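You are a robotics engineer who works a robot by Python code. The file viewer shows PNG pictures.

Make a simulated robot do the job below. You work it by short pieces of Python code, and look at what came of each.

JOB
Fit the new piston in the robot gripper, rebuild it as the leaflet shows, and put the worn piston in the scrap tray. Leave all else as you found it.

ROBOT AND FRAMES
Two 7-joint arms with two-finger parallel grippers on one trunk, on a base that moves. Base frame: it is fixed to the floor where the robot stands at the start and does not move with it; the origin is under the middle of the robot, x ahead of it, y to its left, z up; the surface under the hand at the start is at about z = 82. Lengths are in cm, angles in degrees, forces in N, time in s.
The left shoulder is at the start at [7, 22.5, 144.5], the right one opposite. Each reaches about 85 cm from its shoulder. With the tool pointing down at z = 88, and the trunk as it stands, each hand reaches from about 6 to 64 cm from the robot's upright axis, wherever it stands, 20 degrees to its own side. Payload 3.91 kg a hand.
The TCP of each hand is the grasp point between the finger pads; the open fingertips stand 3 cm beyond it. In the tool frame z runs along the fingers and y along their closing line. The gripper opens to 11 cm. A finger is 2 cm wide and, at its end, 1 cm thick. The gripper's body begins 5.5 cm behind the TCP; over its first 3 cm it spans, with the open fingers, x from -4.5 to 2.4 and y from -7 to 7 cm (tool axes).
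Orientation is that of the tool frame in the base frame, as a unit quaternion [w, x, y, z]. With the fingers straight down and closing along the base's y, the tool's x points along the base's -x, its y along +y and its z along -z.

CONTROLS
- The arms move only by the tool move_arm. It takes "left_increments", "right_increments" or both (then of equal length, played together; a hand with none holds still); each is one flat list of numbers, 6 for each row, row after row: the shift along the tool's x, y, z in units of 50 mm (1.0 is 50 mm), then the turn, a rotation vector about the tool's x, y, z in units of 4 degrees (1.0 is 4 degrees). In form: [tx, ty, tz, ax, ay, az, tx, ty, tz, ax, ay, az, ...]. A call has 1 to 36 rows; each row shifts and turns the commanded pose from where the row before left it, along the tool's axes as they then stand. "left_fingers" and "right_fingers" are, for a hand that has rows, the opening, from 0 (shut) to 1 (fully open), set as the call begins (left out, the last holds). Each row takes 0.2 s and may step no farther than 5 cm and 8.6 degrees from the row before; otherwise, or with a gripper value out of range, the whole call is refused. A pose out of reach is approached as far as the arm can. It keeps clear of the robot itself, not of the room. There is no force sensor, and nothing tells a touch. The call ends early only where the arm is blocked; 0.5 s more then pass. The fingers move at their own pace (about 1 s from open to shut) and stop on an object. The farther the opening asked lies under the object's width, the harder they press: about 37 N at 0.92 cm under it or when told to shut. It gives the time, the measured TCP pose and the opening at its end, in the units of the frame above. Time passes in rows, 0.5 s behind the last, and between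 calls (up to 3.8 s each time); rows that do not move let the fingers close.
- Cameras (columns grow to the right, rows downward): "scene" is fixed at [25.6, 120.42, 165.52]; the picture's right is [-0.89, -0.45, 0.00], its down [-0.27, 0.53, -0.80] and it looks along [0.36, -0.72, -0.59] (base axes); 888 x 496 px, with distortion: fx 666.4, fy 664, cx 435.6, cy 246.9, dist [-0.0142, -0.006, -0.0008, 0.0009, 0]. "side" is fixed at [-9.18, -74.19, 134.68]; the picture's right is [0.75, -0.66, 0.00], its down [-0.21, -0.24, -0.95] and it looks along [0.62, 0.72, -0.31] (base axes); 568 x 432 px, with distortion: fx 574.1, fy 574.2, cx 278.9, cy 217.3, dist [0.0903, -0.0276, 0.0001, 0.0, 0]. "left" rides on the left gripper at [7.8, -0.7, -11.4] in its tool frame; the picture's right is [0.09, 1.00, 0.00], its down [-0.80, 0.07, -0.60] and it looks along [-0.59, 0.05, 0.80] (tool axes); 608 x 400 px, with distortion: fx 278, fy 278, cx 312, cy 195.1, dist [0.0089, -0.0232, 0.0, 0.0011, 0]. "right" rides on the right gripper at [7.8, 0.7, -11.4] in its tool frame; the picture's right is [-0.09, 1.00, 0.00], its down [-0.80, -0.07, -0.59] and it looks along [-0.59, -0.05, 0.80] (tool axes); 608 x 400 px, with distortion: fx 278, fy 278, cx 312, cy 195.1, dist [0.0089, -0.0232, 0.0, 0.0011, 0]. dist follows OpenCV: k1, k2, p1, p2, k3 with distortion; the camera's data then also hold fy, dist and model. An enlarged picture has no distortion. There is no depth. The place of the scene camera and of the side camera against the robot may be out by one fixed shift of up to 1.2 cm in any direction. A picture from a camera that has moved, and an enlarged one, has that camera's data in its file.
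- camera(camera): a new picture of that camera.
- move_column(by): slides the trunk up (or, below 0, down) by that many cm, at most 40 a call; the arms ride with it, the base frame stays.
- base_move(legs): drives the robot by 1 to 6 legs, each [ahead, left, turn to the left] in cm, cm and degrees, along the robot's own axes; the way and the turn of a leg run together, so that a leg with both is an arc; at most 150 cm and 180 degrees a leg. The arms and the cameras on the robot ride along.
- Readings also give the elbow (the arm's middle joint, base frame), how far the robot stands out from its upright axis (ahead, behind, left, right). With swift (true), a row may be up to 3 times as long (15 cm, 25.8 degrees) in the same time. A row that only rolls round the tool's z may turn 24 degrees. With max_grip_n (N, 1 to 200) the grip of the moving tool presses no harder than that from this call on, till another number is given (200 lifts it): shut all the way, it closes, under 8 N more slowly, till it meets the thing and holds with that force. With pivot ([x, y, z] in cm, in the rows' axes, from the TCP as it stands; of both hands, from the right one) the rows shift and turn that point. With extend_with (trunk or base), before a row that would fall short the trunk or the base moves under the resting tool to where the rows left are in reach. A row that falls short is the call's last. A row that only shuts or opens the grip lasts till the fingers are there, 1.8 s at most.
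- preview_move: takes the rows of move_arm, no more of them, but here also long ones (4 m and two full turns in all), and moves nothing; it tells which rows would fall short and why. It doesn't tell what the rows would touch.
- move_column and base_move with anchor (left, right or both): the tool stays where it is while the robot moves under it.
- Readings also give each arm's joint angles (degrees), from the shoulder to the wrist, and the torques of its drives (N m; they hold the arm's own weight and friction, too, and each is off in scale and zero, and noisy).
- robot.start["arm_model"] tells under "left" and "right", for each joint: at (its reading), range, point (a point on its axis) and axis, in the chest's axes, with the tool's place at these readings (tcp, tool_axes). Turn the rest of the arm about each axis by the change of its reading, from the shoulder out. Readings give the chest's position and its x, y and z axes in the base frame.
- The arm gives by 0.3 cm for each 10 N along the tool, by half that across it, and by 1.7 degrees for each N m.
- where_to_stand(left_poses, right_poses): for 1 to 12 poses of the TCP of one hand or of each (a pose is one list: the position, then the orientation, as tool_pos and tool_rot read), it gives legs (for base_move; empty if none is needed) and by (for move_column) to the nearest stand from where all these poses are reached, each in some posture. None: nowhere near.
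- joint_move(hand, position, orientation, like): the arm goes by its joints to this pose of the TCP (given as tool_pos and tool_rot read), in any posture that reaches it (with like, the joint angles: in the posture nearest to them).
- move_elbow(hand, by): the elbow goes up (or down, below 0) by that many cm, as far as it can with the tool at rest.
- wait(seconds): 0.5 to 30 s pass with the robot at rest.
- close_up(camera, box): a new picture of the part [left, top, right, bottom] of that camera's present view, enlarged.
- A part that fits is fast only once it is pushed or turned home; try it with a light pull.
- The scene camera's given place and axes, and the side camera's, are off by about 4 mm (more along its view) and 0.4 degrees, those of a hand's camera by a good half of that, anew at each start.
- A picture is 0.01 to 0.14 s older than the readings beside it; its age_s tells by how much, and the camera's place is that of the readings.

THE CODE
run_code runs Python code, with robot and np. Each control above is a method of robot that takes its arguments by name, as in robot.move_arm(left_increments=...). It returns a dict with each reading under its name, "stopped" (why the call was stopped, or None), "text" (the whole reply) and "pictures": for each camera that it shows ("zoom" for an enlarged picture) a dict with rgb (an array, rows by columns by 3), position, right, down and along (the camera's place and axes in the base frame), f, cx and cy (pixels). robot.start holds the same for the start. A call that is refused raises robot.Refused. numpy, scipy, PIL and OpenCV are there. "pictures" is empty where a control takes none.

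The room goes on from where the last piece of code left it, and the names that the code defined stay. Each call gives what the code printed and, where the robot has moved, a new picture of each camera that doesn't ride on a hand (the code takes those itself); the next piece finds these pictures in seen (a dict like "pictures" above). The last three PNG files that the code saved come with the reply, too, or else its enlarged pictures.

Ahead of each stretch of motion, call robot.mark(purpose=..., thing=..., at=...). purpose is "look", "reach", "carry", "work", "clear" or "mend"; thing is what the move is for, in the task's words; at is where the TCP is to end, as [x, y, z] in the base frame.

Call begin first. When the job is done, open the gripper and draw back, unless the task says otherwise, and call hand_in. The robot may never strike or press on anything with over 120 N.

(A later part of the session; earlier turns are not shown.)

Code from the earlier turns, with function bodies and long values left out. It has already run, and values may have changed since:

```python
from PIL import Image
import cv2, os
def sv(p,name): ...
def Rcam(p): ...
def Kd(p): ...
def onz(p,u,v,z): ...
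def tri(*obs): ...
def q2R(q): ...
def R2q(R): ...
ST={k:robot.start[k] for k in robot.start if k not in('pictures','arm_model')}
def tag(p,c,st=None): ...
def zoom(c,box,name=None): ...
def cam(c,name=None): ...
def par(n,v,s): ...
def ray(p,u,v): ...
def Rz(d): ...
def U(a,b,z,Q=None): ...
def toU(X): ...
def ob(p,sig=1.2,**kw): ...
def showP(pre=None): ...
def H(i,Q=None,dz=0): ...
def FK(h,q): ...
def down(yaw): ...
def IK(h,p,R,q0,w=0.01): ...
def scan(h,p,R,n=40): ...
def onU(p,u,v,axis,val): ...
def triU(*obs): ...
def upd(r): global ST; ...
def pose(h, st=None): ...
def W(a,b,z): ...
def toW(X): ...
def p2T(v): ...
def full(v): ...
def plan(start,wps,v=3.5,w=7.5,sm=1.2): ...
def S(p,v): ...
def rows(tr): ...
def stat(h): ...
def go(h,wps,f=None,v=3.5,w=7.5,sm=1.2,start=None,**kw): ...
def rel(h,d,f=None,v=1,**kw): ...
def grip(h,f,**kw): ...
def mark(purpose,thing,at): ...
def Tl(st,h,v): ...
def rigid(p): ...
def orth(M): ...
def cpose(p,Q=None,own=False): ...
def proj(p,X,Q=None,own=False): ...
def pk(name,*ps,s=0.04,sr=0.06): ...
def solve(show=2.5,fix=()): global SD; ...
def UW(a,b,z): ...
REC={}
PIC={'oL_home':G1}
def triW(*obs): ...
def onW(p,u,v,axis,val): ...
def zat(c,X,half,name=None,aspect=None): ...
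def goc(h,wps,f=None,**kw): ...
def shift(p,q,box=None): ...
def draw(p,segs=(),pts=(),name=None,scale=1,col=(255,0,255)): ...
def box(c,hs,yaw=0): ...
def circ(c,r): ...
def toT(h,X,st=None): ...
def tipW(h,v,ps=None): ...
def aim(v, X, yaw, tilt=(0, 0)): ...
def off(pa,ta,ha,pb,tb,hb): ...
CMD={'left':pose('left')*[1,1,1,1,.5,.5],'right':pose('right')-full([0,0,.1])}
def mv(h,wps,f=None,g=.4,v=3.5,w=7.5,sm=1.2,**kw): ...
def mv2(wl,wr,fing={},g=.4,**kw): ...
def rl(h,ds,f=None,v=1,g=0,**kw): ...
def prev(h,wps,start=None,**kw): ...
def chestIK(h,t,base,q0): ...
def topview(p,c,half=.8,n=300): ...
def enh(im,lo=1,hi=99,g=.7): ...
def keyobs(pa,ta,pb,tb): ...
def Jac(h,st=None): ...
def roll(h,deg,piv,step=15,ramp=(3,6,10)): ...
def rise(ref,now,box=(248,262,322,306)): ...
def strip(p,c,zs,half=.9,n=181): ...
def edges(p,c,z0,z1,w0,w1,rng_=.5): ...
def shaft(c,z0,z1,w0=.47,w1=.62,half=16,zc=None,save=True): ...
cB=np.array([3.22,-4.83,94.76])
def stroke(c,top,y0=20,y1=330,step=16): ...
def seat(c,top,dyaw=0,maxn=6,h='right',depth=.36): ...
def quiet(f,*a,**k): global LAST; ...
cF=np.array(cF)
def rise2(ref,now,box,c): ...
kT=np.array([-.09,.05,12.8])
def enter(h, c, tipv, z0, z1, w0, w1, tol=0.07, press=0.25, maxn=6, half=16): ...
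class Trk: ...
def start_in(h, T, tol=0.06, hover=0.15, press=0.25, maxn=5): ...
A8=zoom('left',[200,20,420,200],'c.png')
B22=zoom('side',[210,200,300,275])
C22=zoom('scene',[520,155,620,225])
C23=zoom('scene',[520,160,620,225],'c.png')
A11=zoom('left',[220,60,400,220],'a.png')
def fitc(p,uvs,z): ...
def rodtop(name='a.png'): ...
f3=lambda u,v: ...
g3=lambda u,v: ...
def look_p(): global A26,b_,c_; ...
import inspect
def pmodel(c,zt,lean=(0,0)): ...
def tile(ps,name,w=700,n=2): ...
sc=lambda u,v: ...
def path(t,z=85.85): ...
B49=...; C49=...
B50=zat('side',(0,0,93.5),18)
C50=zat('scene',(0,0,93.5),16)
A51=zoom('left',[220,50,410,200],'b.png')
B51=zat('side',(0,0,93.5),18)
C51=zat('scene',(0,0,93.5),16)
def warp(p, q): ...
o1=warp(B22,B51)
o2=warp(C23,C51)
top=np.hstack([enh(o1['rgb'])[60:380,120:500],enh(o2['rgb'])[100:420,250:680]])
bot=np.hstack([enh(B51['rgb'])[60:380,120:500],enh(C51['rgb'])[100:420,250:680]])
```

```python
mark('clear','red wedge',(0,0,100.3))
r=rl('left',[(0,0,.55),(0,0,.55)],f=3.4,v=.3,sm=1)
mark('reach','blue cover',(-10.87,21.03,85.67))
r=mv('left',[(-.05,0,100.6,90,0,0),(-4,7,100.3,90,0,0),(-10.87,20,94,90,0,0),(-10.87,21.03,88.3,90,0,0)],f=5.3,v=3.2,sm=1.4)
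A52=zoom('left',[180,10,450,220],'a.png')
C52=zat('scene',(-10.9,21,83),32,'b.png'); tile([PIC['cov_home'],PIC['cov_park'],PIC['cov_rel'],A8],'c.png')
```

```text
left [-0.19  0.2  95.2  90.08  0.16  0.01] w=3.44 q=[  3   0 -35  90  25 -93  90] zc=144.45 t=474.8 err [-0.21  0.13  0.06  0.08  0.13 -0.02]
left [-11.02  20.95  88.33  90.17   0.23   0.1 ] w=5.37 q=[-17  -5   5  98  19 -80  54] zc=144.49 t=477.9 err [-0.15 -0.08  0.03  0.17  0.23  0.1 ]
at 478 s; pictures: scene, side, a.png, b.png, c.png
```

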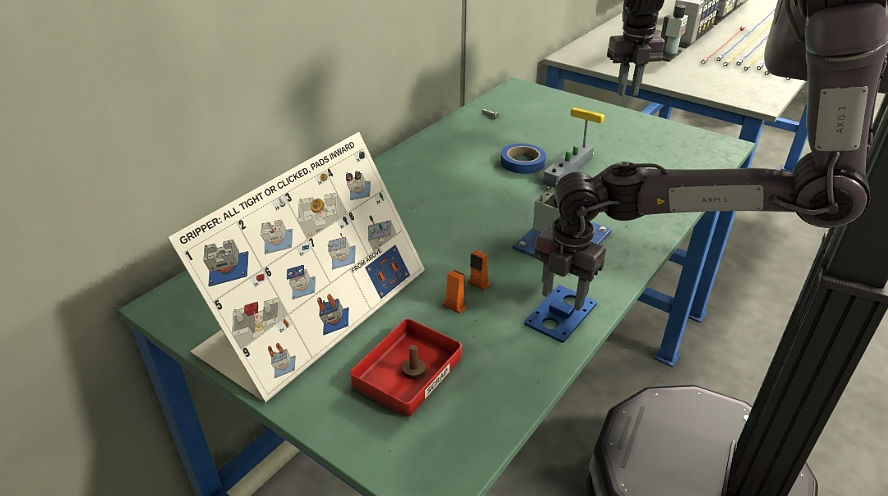

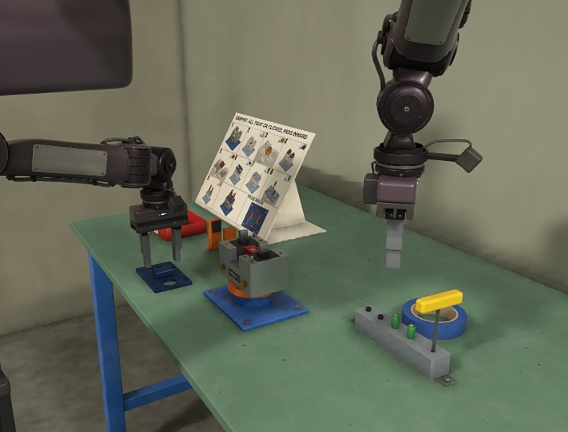

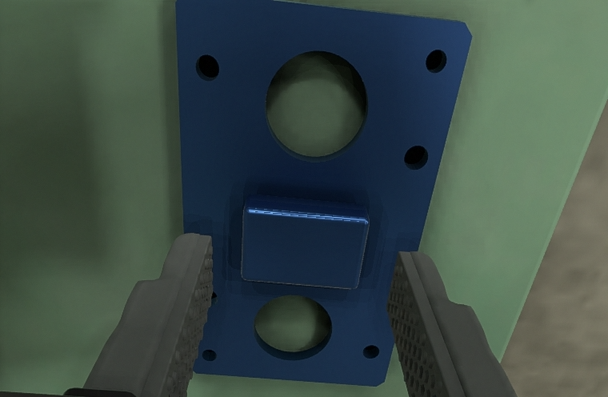

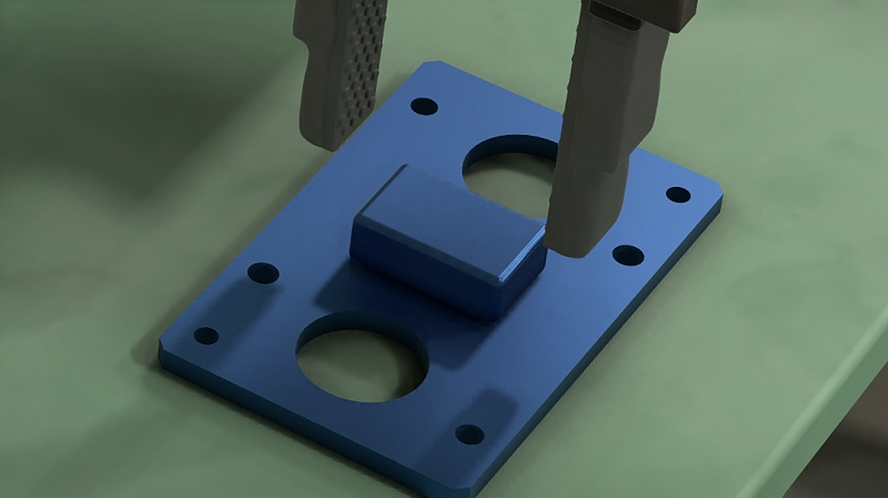

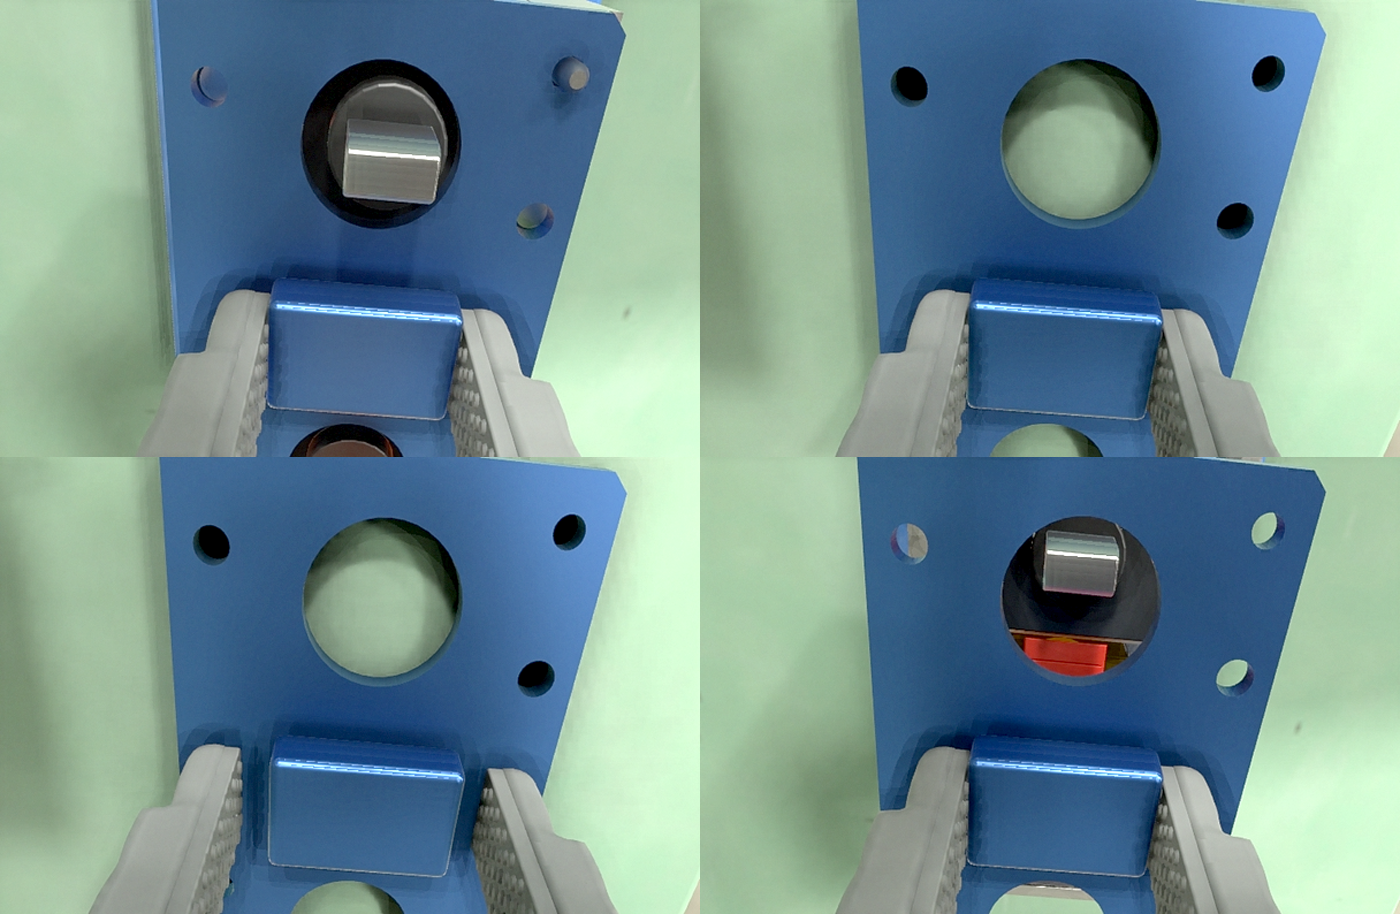

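```python
hs=[onW(C52,*uv,2,82.6) for uv in [(678,194),(206,336),(424,106),(470,434)]]; cc=np.mean(hs,0); print(np.round(hs,2),cc)
d=hs[1]-hs[0]; yw=np.degrees(np.arctan2(d[1],d[0])-np.arctan2(11.13,6.52)); print(yw)
r=mv('left',[(cc[0],cc[1],85.75,90+yw,0,0)],v=1.3,sm=1)
grip('left',0)
PIC['cov_g2']=zoom('left',[180,10,450,220],'a.png'); REC['cov_g2']=pose('left')
w=ST['left_grip_width']
if 3.8<w<4.2:
    mark('carry','blue cover',(0,0,97.35))
    r=mv('left',[(cc[0],cc[1]-.3,94,90,0,0),(-8.6,15,101,90,0,0),(-.3,.5,101,90,0,0),S((-.05,-.03,100.2,90,0,0),1.2),S((-.05,-.03,99.0,90,0,0),.9)],v=2.4,sm=2)
    A53=zoom('left',[180,10,450,220],'b.png')
    B53=zat('side',(0,0,95),32); C53=zat('scene',(0,0,95),27)
    Image.fromarray(np.hstack([B53['rgb'][:434],C53['rgb'][32:466,94:794]])).save('c.png')
```

```text
[[-14.32  15.43  82.6 ]
 [ -7.75  26.63  82.6 ]
 [ -7.81  16.2   82.6 ]
 [-14.26  25.84  82.6 ]] [-11.03  21.02  82.6 ]
-0.01684987088680629
left [-11.05  21.04  85.7   90.17   0.07   0.09] w=5.37 q=[-16  -6   8  94  15 -76  56] zc=144.47 t=479.0 err [-0.02  0.02 -0.05  0.19  0.07  0.09]
left [-11.01  21.03  85.66  90.08  -0.01   0.16] w=3.93 q=[-16  -6   8  94  15 -76  56] zc=144.47 t=480.3
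left [-0.17 -0.01 99.03 90.08 -0.01  0.16] w=3.93 q=[  4   1 -36  96  24 -99  93] zc=144.49 t=484.5 err [-0.12  0.02  0.03  0.08 -0.01  0.16]
at 484 s; pictures: scene, side, a.png, b.png, c.png
```

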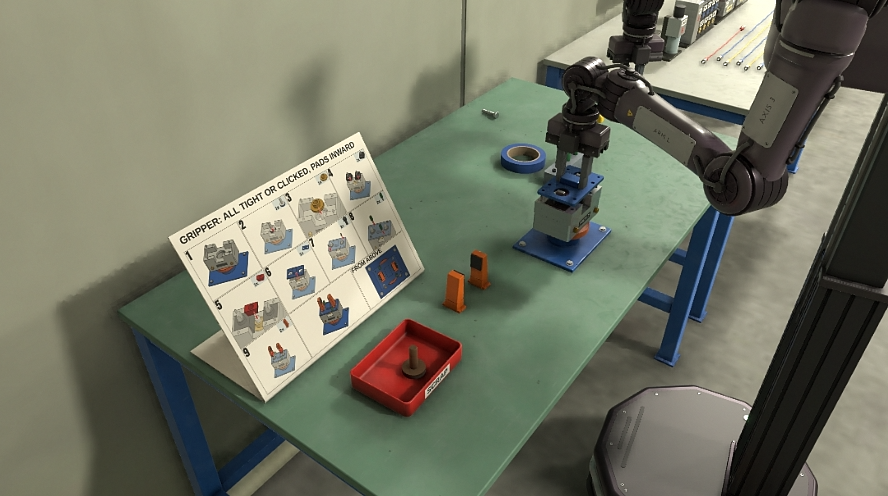

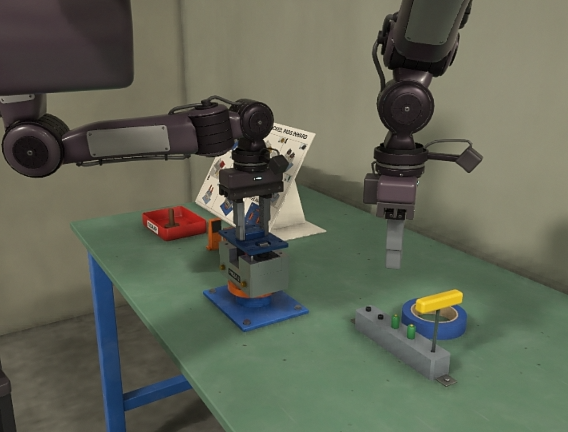

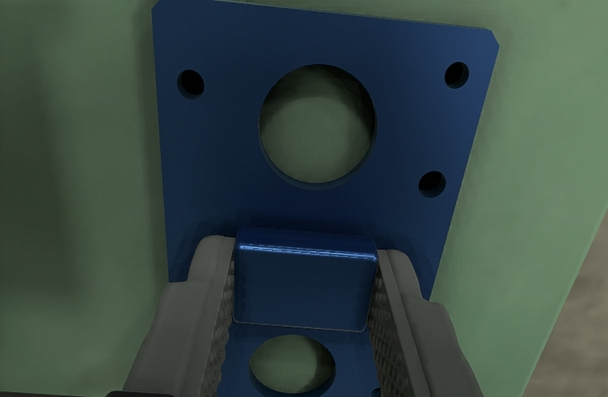

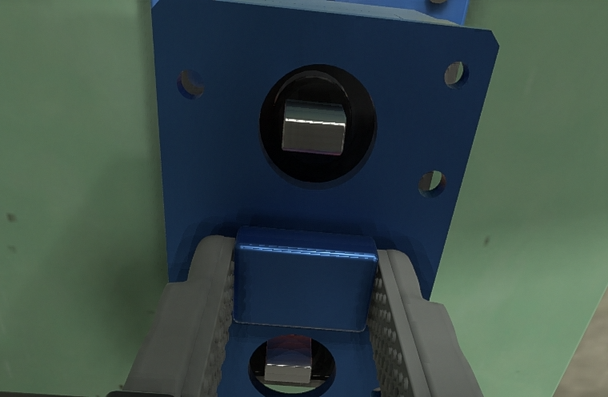

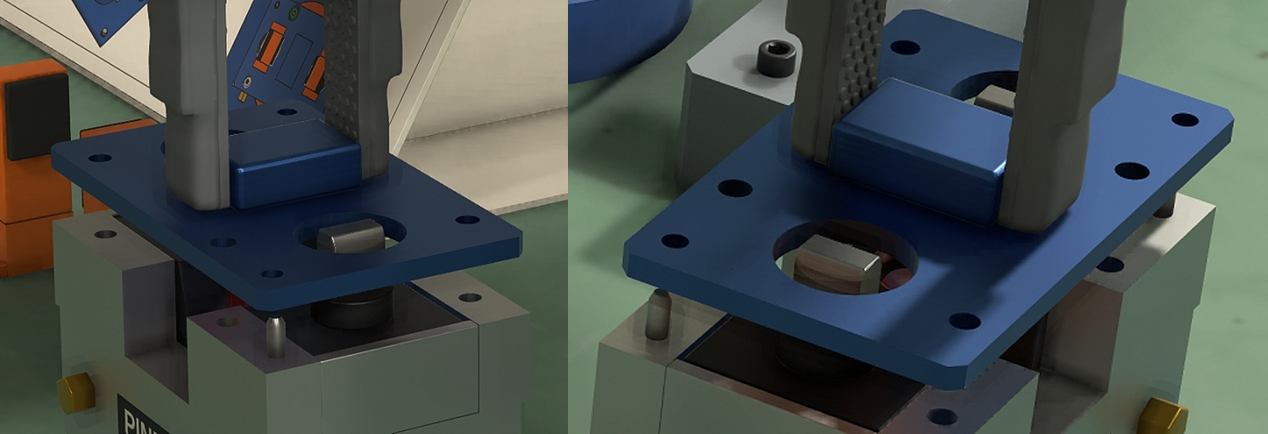

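```python
o1=triW((B53,272,274),(C53,*sc(1184.5,119.5))); o2=triW((B53,286.5,112),(C53,*sc(675,241))); o3=triW((B53,467,219.5),(C53,*sc(905,47.5))); o4=triW((B53,100,158),(C53,*sc(964.5,321)))
print(o1,o2,o3,o4)
print(onW(B53,275.5,318,2,94.67),onW(C53,*sc(659.5,292),2,94.67),onW(B53,470,297.5,2,93.56),triW((B53,105,234),(C53,*sc(941,417))))
```

```text
(array([-3.45, -5.74, 95.97]), array([0., 0.])) (array([ 3.08,  5.44, 95.92]), array([0.01, 0.01])) (array([ 3.06, -4.93, 95.94]), array([0., 0.])) (array([-3.43,  4.64, 95.96]), array([0., 0.]))
[-3.34 -5.68 94.67] [ 3.23  5.62 94.67] [ 3.21 -4.82 93.56] (array([-3.28,  4.79, 93.56]), array([0., 0.]))
at 484 s; pictures: none, as the robot has not moved
```

```python
r=rl('left',[(.18,.14,-.2),(.18,.14,-.95)],v=.4,sm=1)
B54=zat('side',(0,0,95),32); C54=zat('scene',(0,0,95),27)
s1,_=shift(B53,B54,(440,205,500,235)); s2,_=shift(C53,C54,(465,335,520,372)); print(s1,s2)
print(triW((B54,467+s1[0],219.5+s1[1]),(C54,*(np.array(sc(905,47.5))+s2))), triW((B54,100+s1[0],158+s1[1]),(C54,*(np.array(sc(964.5,321))+s2))))
Image.fromarray(np.hstack([B54['rgb'][:434],C54['rgb'][32:466,94:794]])).save('c.png'); print(ST['left_joint torques'])
```

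```text
left [-0.08  0.05 98.1  90.08 -0.01  0.16] w=3.93 q=[  4   1 -35  95  24 -98  92] zc=144.49 t=485.5 err [-0.16 -0.07  0.04  0.05 -0.01  0.1 ]
[-32.66   6.88] [-14.82  36.22]
(array([ 2.74, -3.84, 95.52]), array([0.1, 0.1])) (array([-3.81,  5.75, 95.61]), array([0.17, 0.17]))
[8.48, -5.62, 0.54, 8.65, 0.3, -0.06, -0.08]
at 486 s; pictures: scene, side, c.png
```

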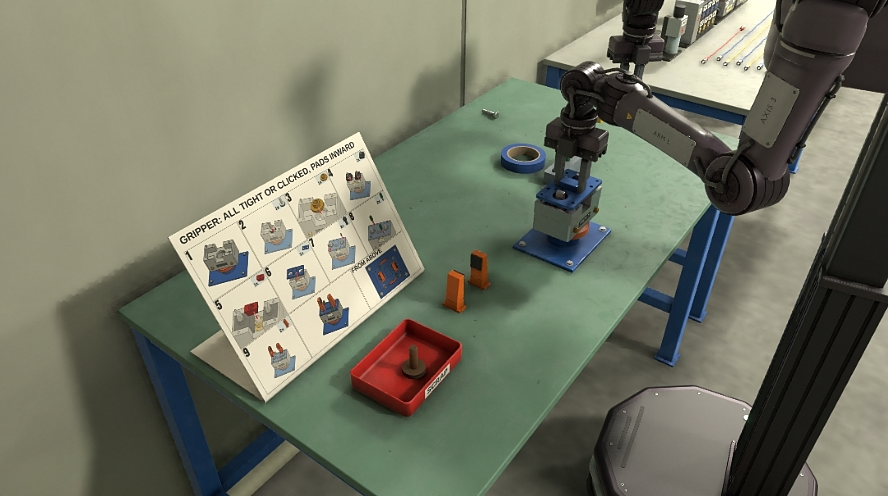

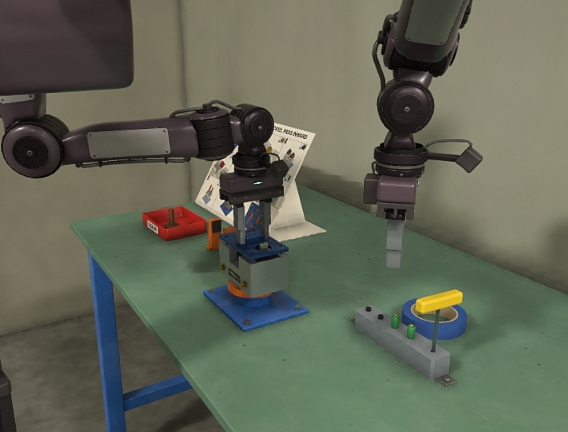

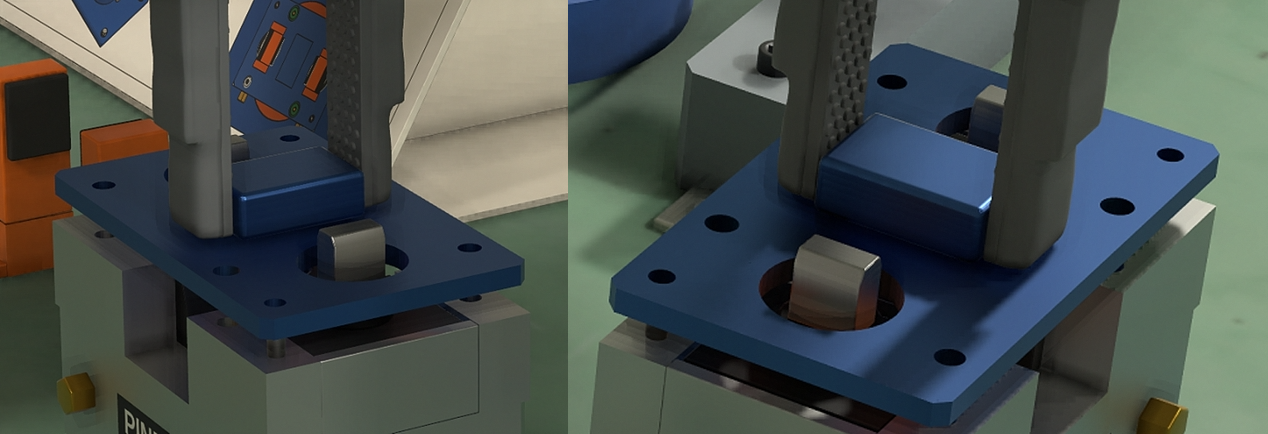

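```python
o3=triW((B54,469.5,247.5),(C54,*sc(891.5,81.5))); o4=triW((B54,103.5,185),(C54,*sc(950,357))); print(o3,o4)
d=np.array([-.035,-.02])-(o3[0][:2]+o4[0][:2])/2; print(d); d=np.clip(d*1.2,-.12,.12)
r=rl('left',[(d[0],d[1],-.2),(d[0],d[1],-.85),S((d[0],d[1],-1.3),.3)],v=.4,sm=1)
B55=zat('side',(0,0,95),32); C55=zat('scene',(0,0,95),27); A55=zoom('left',[180,10,450,220],'b.png')
Image.fromarray(np.hstack([B55['rgb'][:434],C55['rgb'][32:466,94:794]])).save('c.png'); print(ST['left_joint torques'])
```

```text
(array([ 3.21, -4.81, 95.05]), array([0.01, 0.01])) (array([-3.28,  4.78, 95.07]), array([0., 0.]))
[-0.   -0.01]
left [-0.03  0.05 97.26 90.01  0.01 -0.16] w=3.93 q=[  4   0 -35  93  23 -96  92] zc=144.46 t=486.7 err [-0.11 -0.07  0.5  -0.02  0.02 -0.23]
[6.07, -4.47, 1.39, 5.12, 0.13, -0.09, -0.27]
at 487 s; pictures: scene, side, b.png, c.png
```

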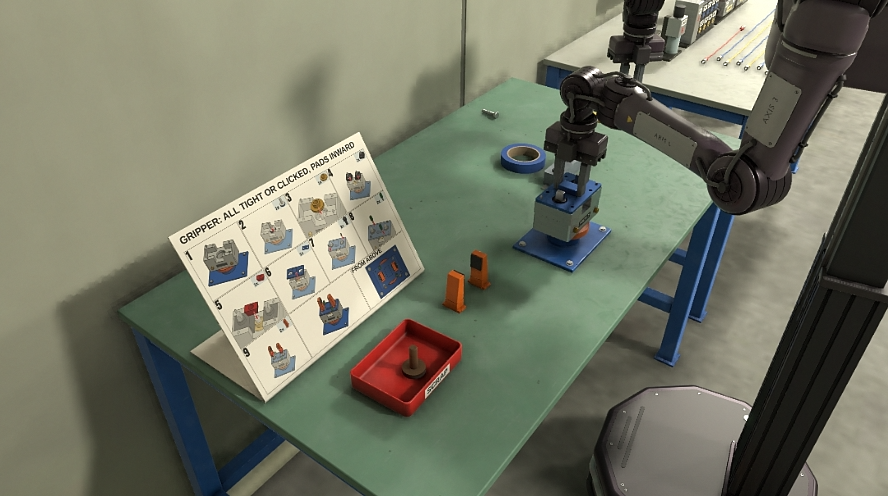

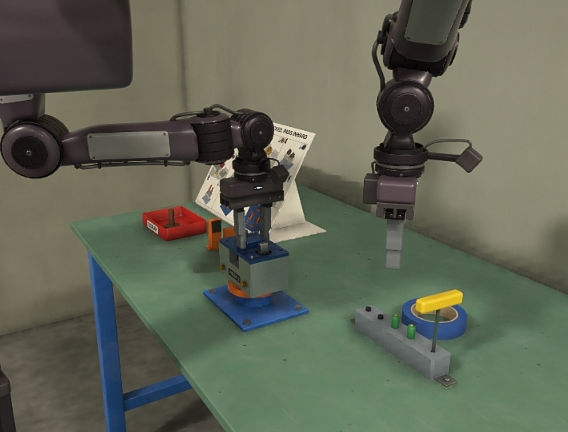

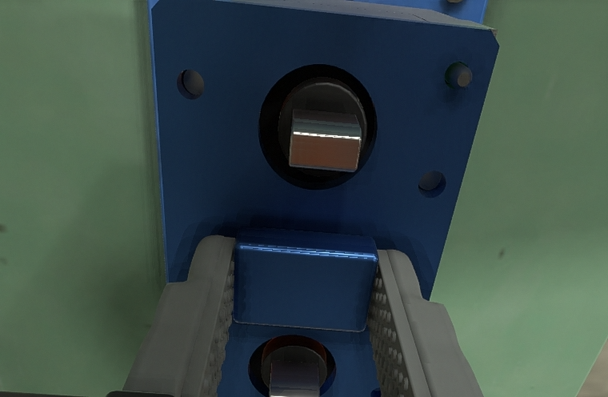

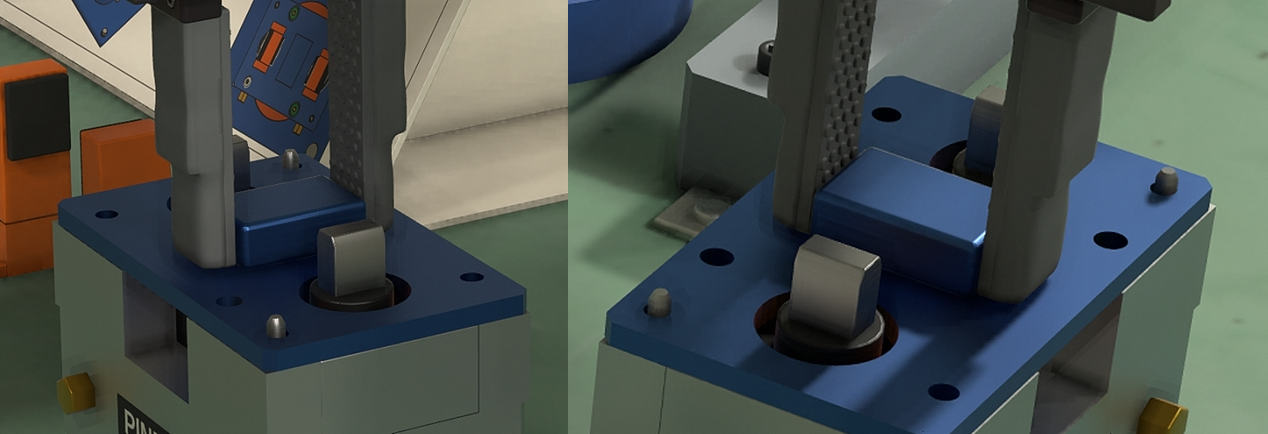

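```python
o3=triW((B55,472,277),(C55,*sc(886,114.5))); o4=triW((B55,106,214),(C55,*sc(943.5,392))); print(o3,o4)
print(triW((B55,229,301),(C55,*sc(1110,240))), onW(C55,*sc(716.5,257),2,94.17))
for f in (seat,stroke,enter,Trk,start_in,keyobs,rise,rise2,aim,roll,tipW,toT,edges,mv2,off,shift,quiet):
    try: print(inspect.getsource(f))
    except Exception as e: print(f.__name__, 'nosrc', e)
print(CMD['right'],pose('right'),kT)
```

```text
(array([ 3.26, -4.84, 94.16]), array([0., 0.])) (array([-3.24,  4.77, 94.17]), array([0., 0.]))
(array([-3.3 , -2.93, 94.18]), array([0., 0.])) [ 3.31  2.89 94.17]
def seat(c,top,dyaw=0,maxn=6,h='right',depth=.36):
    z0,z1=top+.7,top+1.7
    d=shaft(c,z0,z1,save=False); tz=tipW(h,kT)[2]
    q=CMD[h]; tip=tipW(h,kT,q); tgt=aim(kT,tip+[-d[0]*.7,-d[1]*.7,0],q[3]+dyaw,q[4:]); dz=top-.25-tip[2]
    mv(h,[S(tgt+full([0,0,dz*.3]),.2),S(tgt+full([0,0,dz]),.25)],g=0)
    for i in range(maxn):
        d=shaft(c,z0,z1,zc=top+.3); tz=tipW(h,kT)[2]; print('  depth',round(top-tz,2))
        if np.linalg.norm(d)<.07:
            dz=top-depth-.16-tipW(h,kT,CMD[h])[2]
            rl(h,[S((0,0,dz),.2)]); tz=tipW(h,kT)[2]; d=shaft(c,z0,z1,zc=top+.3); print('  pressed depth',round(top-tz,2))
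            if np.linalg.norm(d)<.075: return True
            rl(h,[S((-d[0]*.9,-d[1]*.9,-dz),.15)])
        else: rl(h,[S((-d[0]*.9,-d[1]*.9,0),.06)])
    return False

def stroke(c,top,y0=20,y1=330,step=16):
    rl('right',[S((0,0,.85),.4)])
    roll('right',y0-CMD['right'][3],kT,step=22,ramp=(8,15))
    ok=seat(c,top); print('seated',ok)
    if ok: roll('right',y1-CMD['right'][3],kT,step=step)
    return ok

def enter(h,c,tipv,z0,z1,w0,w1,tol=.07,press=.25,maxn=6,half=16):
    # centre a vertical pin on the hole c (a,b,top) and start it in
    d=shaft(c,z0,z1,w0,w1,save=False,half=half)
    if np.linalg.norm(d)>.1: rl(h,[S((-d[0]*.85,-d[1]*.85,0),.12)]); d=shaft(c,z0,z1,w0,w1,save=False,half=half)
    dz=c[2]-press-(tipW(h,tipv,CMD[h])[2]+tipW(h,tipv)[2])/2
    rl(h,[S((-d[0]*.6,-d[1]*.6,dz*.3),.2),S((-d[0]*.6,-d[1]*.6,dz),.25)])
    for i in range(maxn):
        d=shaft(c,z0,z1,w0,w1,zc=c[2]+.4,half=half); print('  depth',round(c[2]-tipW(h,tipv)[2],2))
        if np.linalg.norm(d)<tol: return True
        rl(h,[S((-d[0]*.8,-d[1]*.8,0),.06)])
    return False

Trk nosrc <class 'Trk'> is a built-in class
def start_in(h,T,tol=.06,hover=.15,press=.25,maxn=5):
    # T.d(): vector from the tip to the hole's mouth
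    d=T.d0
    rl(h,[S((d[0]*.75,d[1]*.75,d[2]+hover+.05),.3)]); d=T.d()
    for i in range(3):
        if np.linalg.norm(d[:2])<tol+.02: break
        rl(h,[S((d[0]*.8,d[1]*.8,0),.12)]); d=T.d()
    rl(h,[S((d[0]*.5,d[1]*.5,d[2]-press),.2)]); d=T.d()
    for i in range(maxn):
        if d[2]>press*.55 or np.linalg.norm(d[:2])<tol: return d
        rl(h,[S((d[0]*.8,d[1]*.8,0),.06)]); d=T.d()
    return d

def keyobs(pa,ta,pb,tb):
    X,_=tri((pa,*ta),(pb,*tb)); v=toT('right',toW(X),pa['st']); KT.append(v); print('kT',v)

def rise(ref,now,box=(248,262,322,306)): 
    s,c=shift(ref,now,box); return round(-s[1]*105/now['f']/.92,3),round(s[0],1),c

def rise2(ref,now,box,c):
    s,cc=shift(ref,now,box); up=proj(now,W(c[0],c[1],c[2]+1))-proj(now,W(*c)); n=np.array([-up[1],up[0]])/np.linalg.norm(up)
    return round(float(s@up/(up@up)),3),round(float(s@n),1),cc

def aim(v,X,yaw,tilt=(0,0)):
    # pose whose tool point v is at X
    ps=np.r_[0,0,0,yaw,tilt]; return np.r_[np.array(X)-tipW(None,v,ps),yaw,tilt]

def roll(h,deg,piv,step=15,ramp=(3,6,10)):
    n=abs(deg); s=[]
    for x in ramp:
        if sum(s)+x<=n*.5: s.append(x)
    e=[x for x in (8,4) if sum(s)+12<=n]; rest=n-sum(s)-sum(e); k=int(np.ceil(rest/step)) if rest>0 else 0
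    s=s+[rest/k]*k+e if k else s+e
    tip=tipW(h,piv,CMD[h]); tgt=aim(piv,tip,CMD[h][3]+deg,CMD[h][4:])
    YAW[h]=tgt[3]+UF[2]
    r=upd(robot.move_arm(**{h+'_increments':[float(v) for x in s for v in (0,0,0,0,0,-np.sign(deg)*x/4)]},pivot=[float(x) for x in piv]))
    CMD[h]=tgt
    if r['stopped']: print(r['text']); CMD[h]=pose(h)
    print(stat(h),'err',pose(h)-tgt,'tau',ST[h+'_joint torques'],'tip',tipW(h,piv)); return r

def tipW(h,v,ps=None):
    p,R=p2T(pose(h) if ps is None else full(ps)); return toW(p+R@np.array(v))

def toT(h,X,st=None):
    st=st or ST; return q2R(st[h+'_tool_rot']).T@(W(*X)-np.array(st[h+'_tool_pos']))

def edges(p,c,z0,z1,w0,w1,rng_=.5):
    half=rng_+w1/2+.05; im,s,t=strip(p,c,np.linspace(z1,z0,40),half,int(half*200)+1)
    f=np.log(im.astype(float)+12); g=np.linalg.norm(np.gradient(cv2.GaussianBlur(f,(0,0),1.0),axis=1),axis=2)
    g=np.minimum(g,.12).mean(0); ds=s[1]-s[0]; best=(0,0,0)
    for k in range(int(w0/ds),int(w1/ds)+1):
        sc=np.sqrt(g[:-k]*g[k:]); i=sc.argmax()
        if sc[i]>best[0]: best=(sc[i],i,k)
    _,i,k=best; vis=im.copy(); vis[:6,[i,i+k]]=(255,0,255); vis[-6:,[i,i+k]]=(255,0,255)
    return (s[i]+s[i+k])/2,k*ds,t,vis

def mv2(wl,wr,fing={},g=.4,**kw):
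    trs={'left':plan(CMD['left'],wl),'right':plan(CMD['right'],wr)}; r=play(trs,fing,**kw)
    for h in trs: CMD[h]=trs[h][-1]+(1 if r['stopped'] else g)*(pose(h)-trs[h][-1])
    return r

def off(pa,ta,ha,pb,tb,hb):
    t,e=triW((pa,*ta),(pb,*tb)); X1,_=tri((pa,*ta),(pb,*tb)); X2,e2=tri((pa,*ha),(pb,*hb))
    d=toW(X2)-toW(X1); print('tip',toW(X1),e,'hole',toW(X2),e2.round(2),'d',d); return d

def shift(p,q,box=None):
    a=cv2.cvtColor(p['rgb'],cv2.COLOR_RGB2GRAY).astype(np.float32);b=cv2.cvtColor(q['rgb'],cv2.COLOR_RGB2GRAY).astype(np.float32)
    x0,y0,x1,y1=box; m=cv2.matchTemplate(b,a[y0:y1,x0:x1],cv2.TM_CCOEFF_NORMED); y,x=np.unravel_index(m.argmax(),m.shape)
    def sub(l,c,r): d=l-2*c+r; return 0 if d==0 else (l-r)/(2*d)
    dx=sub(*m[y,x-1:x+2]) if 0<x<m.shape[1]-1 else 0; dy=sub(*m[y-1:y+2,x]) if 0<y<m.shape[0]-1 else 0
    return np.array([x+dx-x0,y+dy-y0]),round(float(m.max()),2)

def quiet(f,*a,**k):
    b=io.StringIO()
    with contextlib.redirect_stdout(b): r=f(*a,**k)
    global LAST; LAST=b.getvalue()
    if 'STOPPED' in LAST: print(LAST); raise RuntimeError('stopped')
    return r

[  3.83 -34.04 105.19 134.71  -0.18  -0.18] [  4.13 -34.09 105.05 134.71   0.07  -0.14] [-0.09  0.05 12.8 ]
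at 487 s; pictures: none, as the robot has not moved
```

```python
REF_cov=(B55,C55)
mark('clear','blue cover',(-27,30,97))
r=rl('left',[(0,0,.5),(0,0,.5)],f=5.2,v=.3,sm=1)
print(prev('left',[(0,0,100.5,90,0,0),(-8,8,101,95,0,0),(-27,30,97,112,0,0)]))
r=mv('left',[(0,0,100.6,90,0,0),(-8,8,101,95,0,0),(-27,30,97,112,0,0)],v=3.8,sm=1.5)
print(prev('right',[(12.95,-22.26,93,135),(12.95,-22.26,88.5,135),(12.95,-22.26,100,135),(3.22,-4.83,100,135),(3.22,-4.83,97.4,135),(3.22,-4.83,101,135),(-3.27,4.72,101,135),(-3.27,4.72,97.4,135)],v=4.5))
print(prev('right',[(3.27,2.87,101.5,20),(3.27,2.87,97.4,20),(-3.34,-2.93,101.5,20)],v=4.5,w=8.5))
for c in (cB,cF):
  for y in (25,110,200,335): 
    p0=aim(np.array([0,0,12.2]),(c[0],c[1],95.6),y); 
    rs=rows(plan(CMD['right'],[(3.8,-34,108,134.7),np.r_[p0[:3],134.7,0,0],p0],v=8,w=24))
    print(c,y,robot.preview_move(right_increments=[float(x) for x in rs.ravel()])['text'][:200])
```

```text
left [ 0.04  0.03 97.48 90.01  0.    0.  ] w=5.24 q=[  4   1 -35  93  24 -96  92] zc=144.34 t=488.0 err [-0.05 -0.09  0.22 -0.02  0.01 -0.06]
every row is in reach
left [-26.79  30.31  96.92 111.85  -0.31  -0.09] w=5.24 q=[-27 -10  24 119  71 -93   6] zc=144.45 t=492.4 err [ 0.21  0.31 -0.08 -0.15 -0.31 -0.09]
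every row is in reach
every row is in reach
[ 3.22 -4.83 94.76] 25 every row is in reach
[ 3.22 -4.83 94.76] 110 every row is in reach
[ 3.22 -4.83 94.76] 200 every row is in reach
[ 3.22 -4.83 94.76] 335 every row is in reach
[-3.27  4.72 94.75] 25 every row is in reach
[-3.27  4.72 94.75] 110 every row is in reach
[-3.27  4.72 94.75] 200 every row is in reach
[-3.27  4.72 94.75] 335 every row is in reach
at 492 s; pictures: scene, side
```

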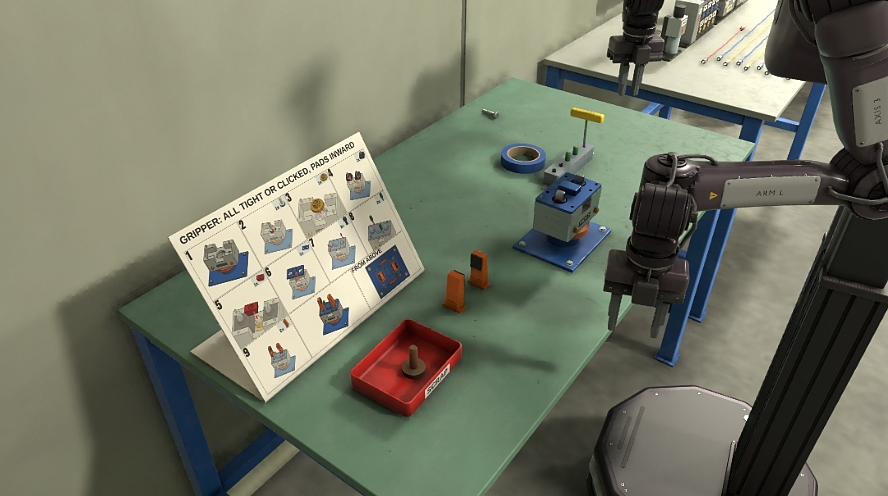

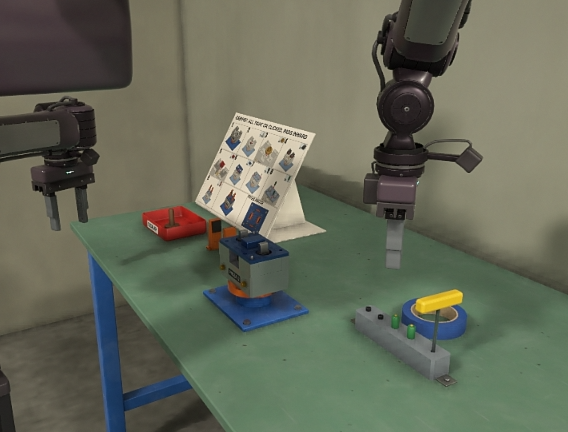

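```python
HB=zat('side',(12.95,-20.7,86),20); HC=zat('scene',(12.95,-20.7,86),15)
UB=zat('side',(0,0,94.5),30); UC=zat('scene',(0,0,94.5),25)
mark('reach','first cover screw',(12.95,-22.26,88.5))
r=mv('right',[(12.2,-23.2,97,135,0,0),(12.95,-22.26,94,135,0,0),S((12.95,-22.26,90.0,135,0,0),2)],v=3.2,sm=1.4)
E20=zoom('right',[250,100,380,200],'a.png')
B56=zat('side',(12.95,-22.26,86.5),16); C56=zat('scene',(12.95,-22.26,86.5),12)
Image.fromarray(np.hstack([B56['rgb'][:434],C56['rgb'][32:466,94:794]])).save('c.png')
Image.fromarray(np.hstack([HB['rgb'][:434],HC['rgb'][32:466,94:794]])).save('b.png')
```

```text
right [ 13.36 -22.1   89.89 134.71   0.11  -0.03] w=1.99 q=[  69   27 -114   63  -52   -2    5] zc=144.48 t=495.4 err [ 0.41  0.16 -0.11 -0.29  0.11 -0.03]
at 495 s; pictures: scene, side, a.png, c.png, b.png
```

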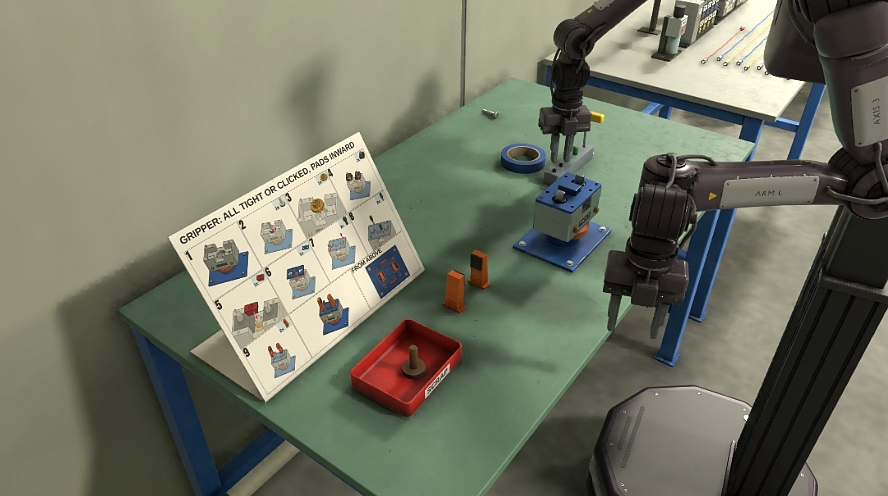

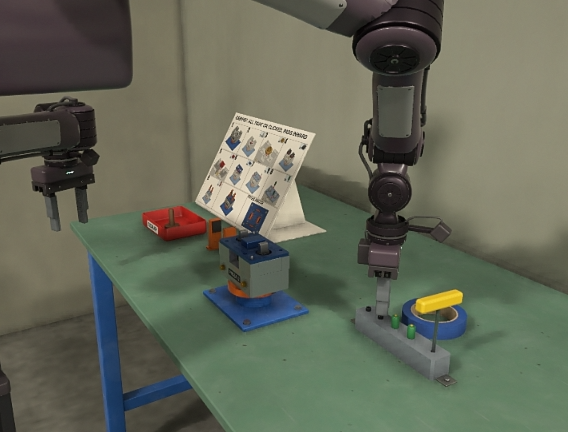

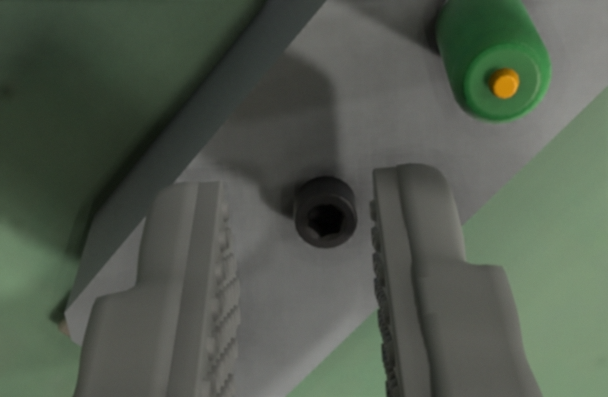

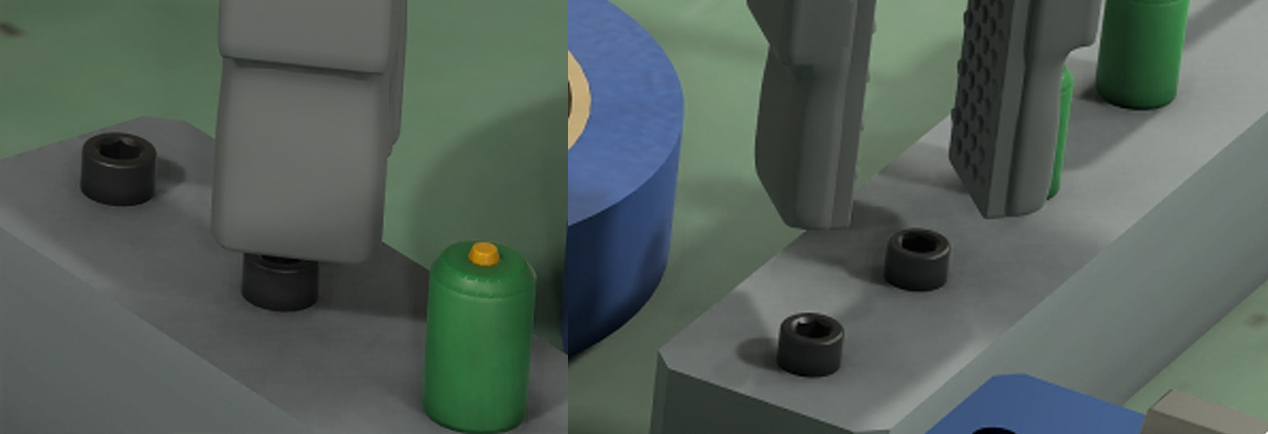

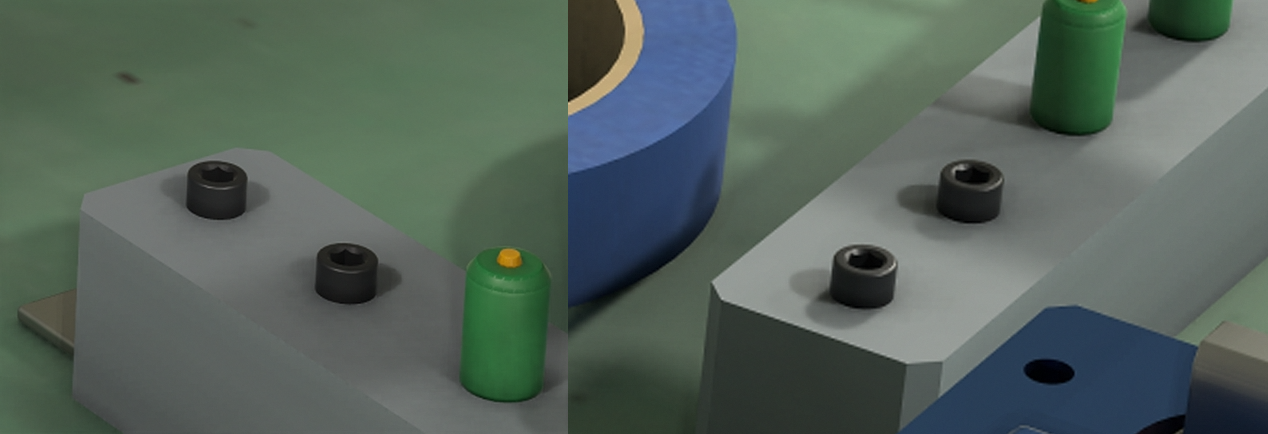

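```python
s3=triW((HB,346.5,256.5),(HC,*sc(971.5,176)))[0]; s4=triW((HB,217,174.5),(HC,*sc(864.5,261)))[0]; print(s3,s4)
Xh=onW(E20,325,219,2,s3[2]); print(Xh,toT('right',Xh))
# finger mid-line from the fixed cameras
print(onW(C56,*sc(850,226),2,86.85),onW(C56,*sc(987,217),2,86.85))
d=Xh[:2]-pose('right')[:2]; print(d)
r=rl('right',[(d[0],d[1],-.5),(d[0],d[1],88.58-CMD['right'][2])],v=.6,sm=1)
E21=zoom('right',[250,100,380,200],'a.png')
B57=zat('side',(12.95,-22.26,86.5),16); C57=zat('scene',(12.95,-22.26,86.5),12)
Image.fromarray(np.hstack([B57['rgb'][:434],C57['rgb'][32:466,94:794]])).save('c.png')
Xh=onW(E21,304,240,2,s3[2]); print(toT('right',s3))
```

```text
[ 12.9  -22.3   86.03] [ 12.95 -19.    86.02]
[ 12.94 -22.14  86.03] [-0.27  0.34  3.86]
[ 13.38 -20.82  86.85] [ 11.83 -22.33  86.85]
[-0.43 -0.04]
right [ 12.81 -22.26  88.46 134.71   0.11  -0.03] w=1.99 q=[  68   26 -114   62  -51   -3    4] zc=144.48 t=496.6 err [ 0.12 -0.03 -0.12 -0.17  0.07 -0.02]
[ 0.09 -0.03  2.43]
at 497 s; pictures: scene, side, a.png, c.png
```

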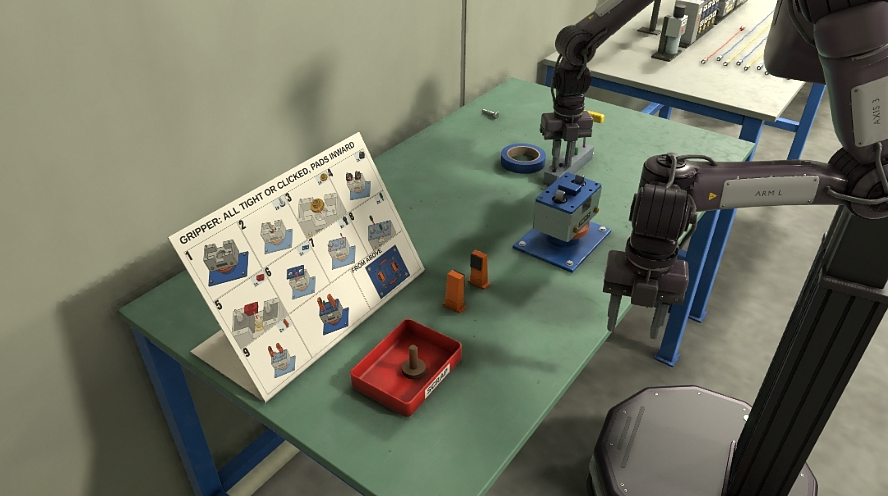

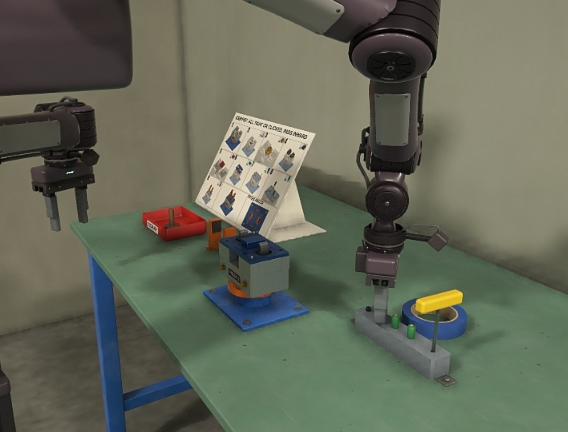

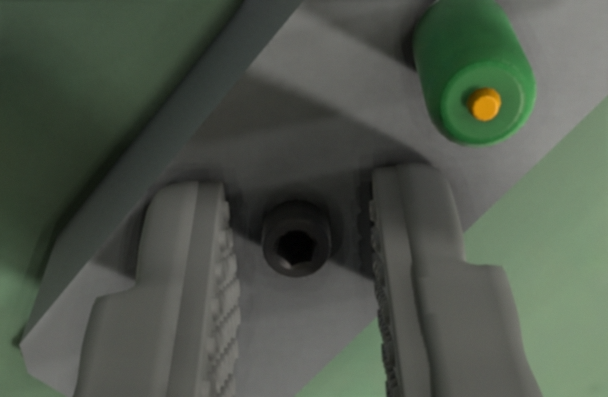

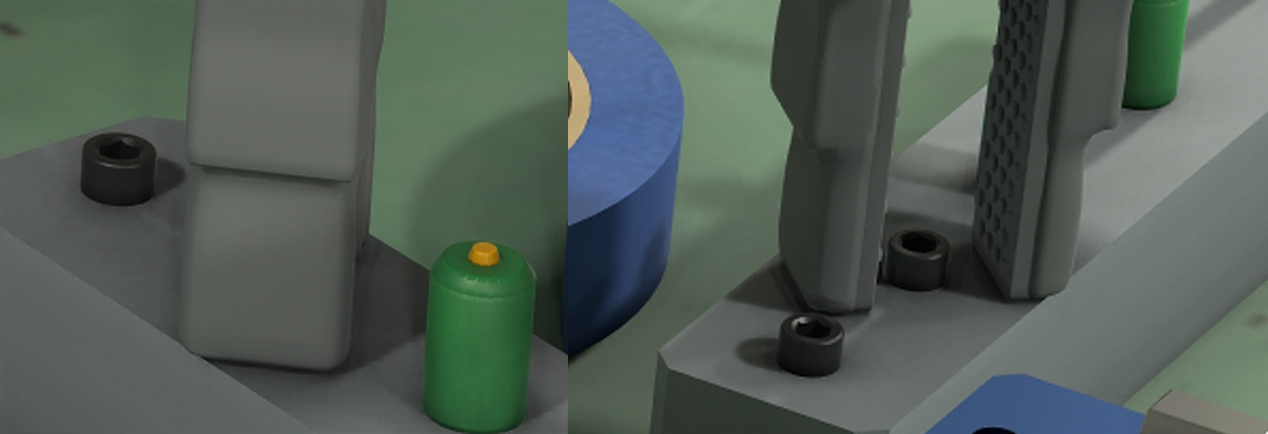

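```python
grip('right',0)
E22=zoom('right',[250,100,380,200],'a.png'); w=ST['right_grip_width']
if .7<w<1.1:
    mark('carry','first cover screw',(3.22,-4.83,97.4))
    r=mv('right',[S((12.8,-22.26,91,135,0,0),1.2),(12.2,-21,96,135,0,0),(7,-11,100.8,135,0,0),(3.3,-5,100.6,135,0,0),S((3.2,-4.83,99.2,135,0,0),1)],v=2.6,sm=1.8)
    E23=zoom('right',[250,100,380,200],'b.png')
    B58=zat('side',(3.22,-4.83,95),12); C58=zat('scene',(3.22,-4.83,95),10)
    Image.fromarray(np.hstack([B58['rgb'][:434],C58['rgb'][32:466,94:794]])).save('c.png')
```

```text
right [ 12.78 -22.12  88.48 135.23   0.14   0.08] w=0.85 q=[  68   26 -114   62  -51   -3    4] zc=144.48 t=497.4
right [  3.33  -5.03  99.17 135.23   0.     0.  ] w=0.85 q=[  76   13 -107   82  -68  -11   34] zc=144.36 t=501.5 err [ 0.13 -0.2  -0.03  0.23  0.    0.  ]
at 502 s; pictures: scene, side, a.png, b.png, c.png
```

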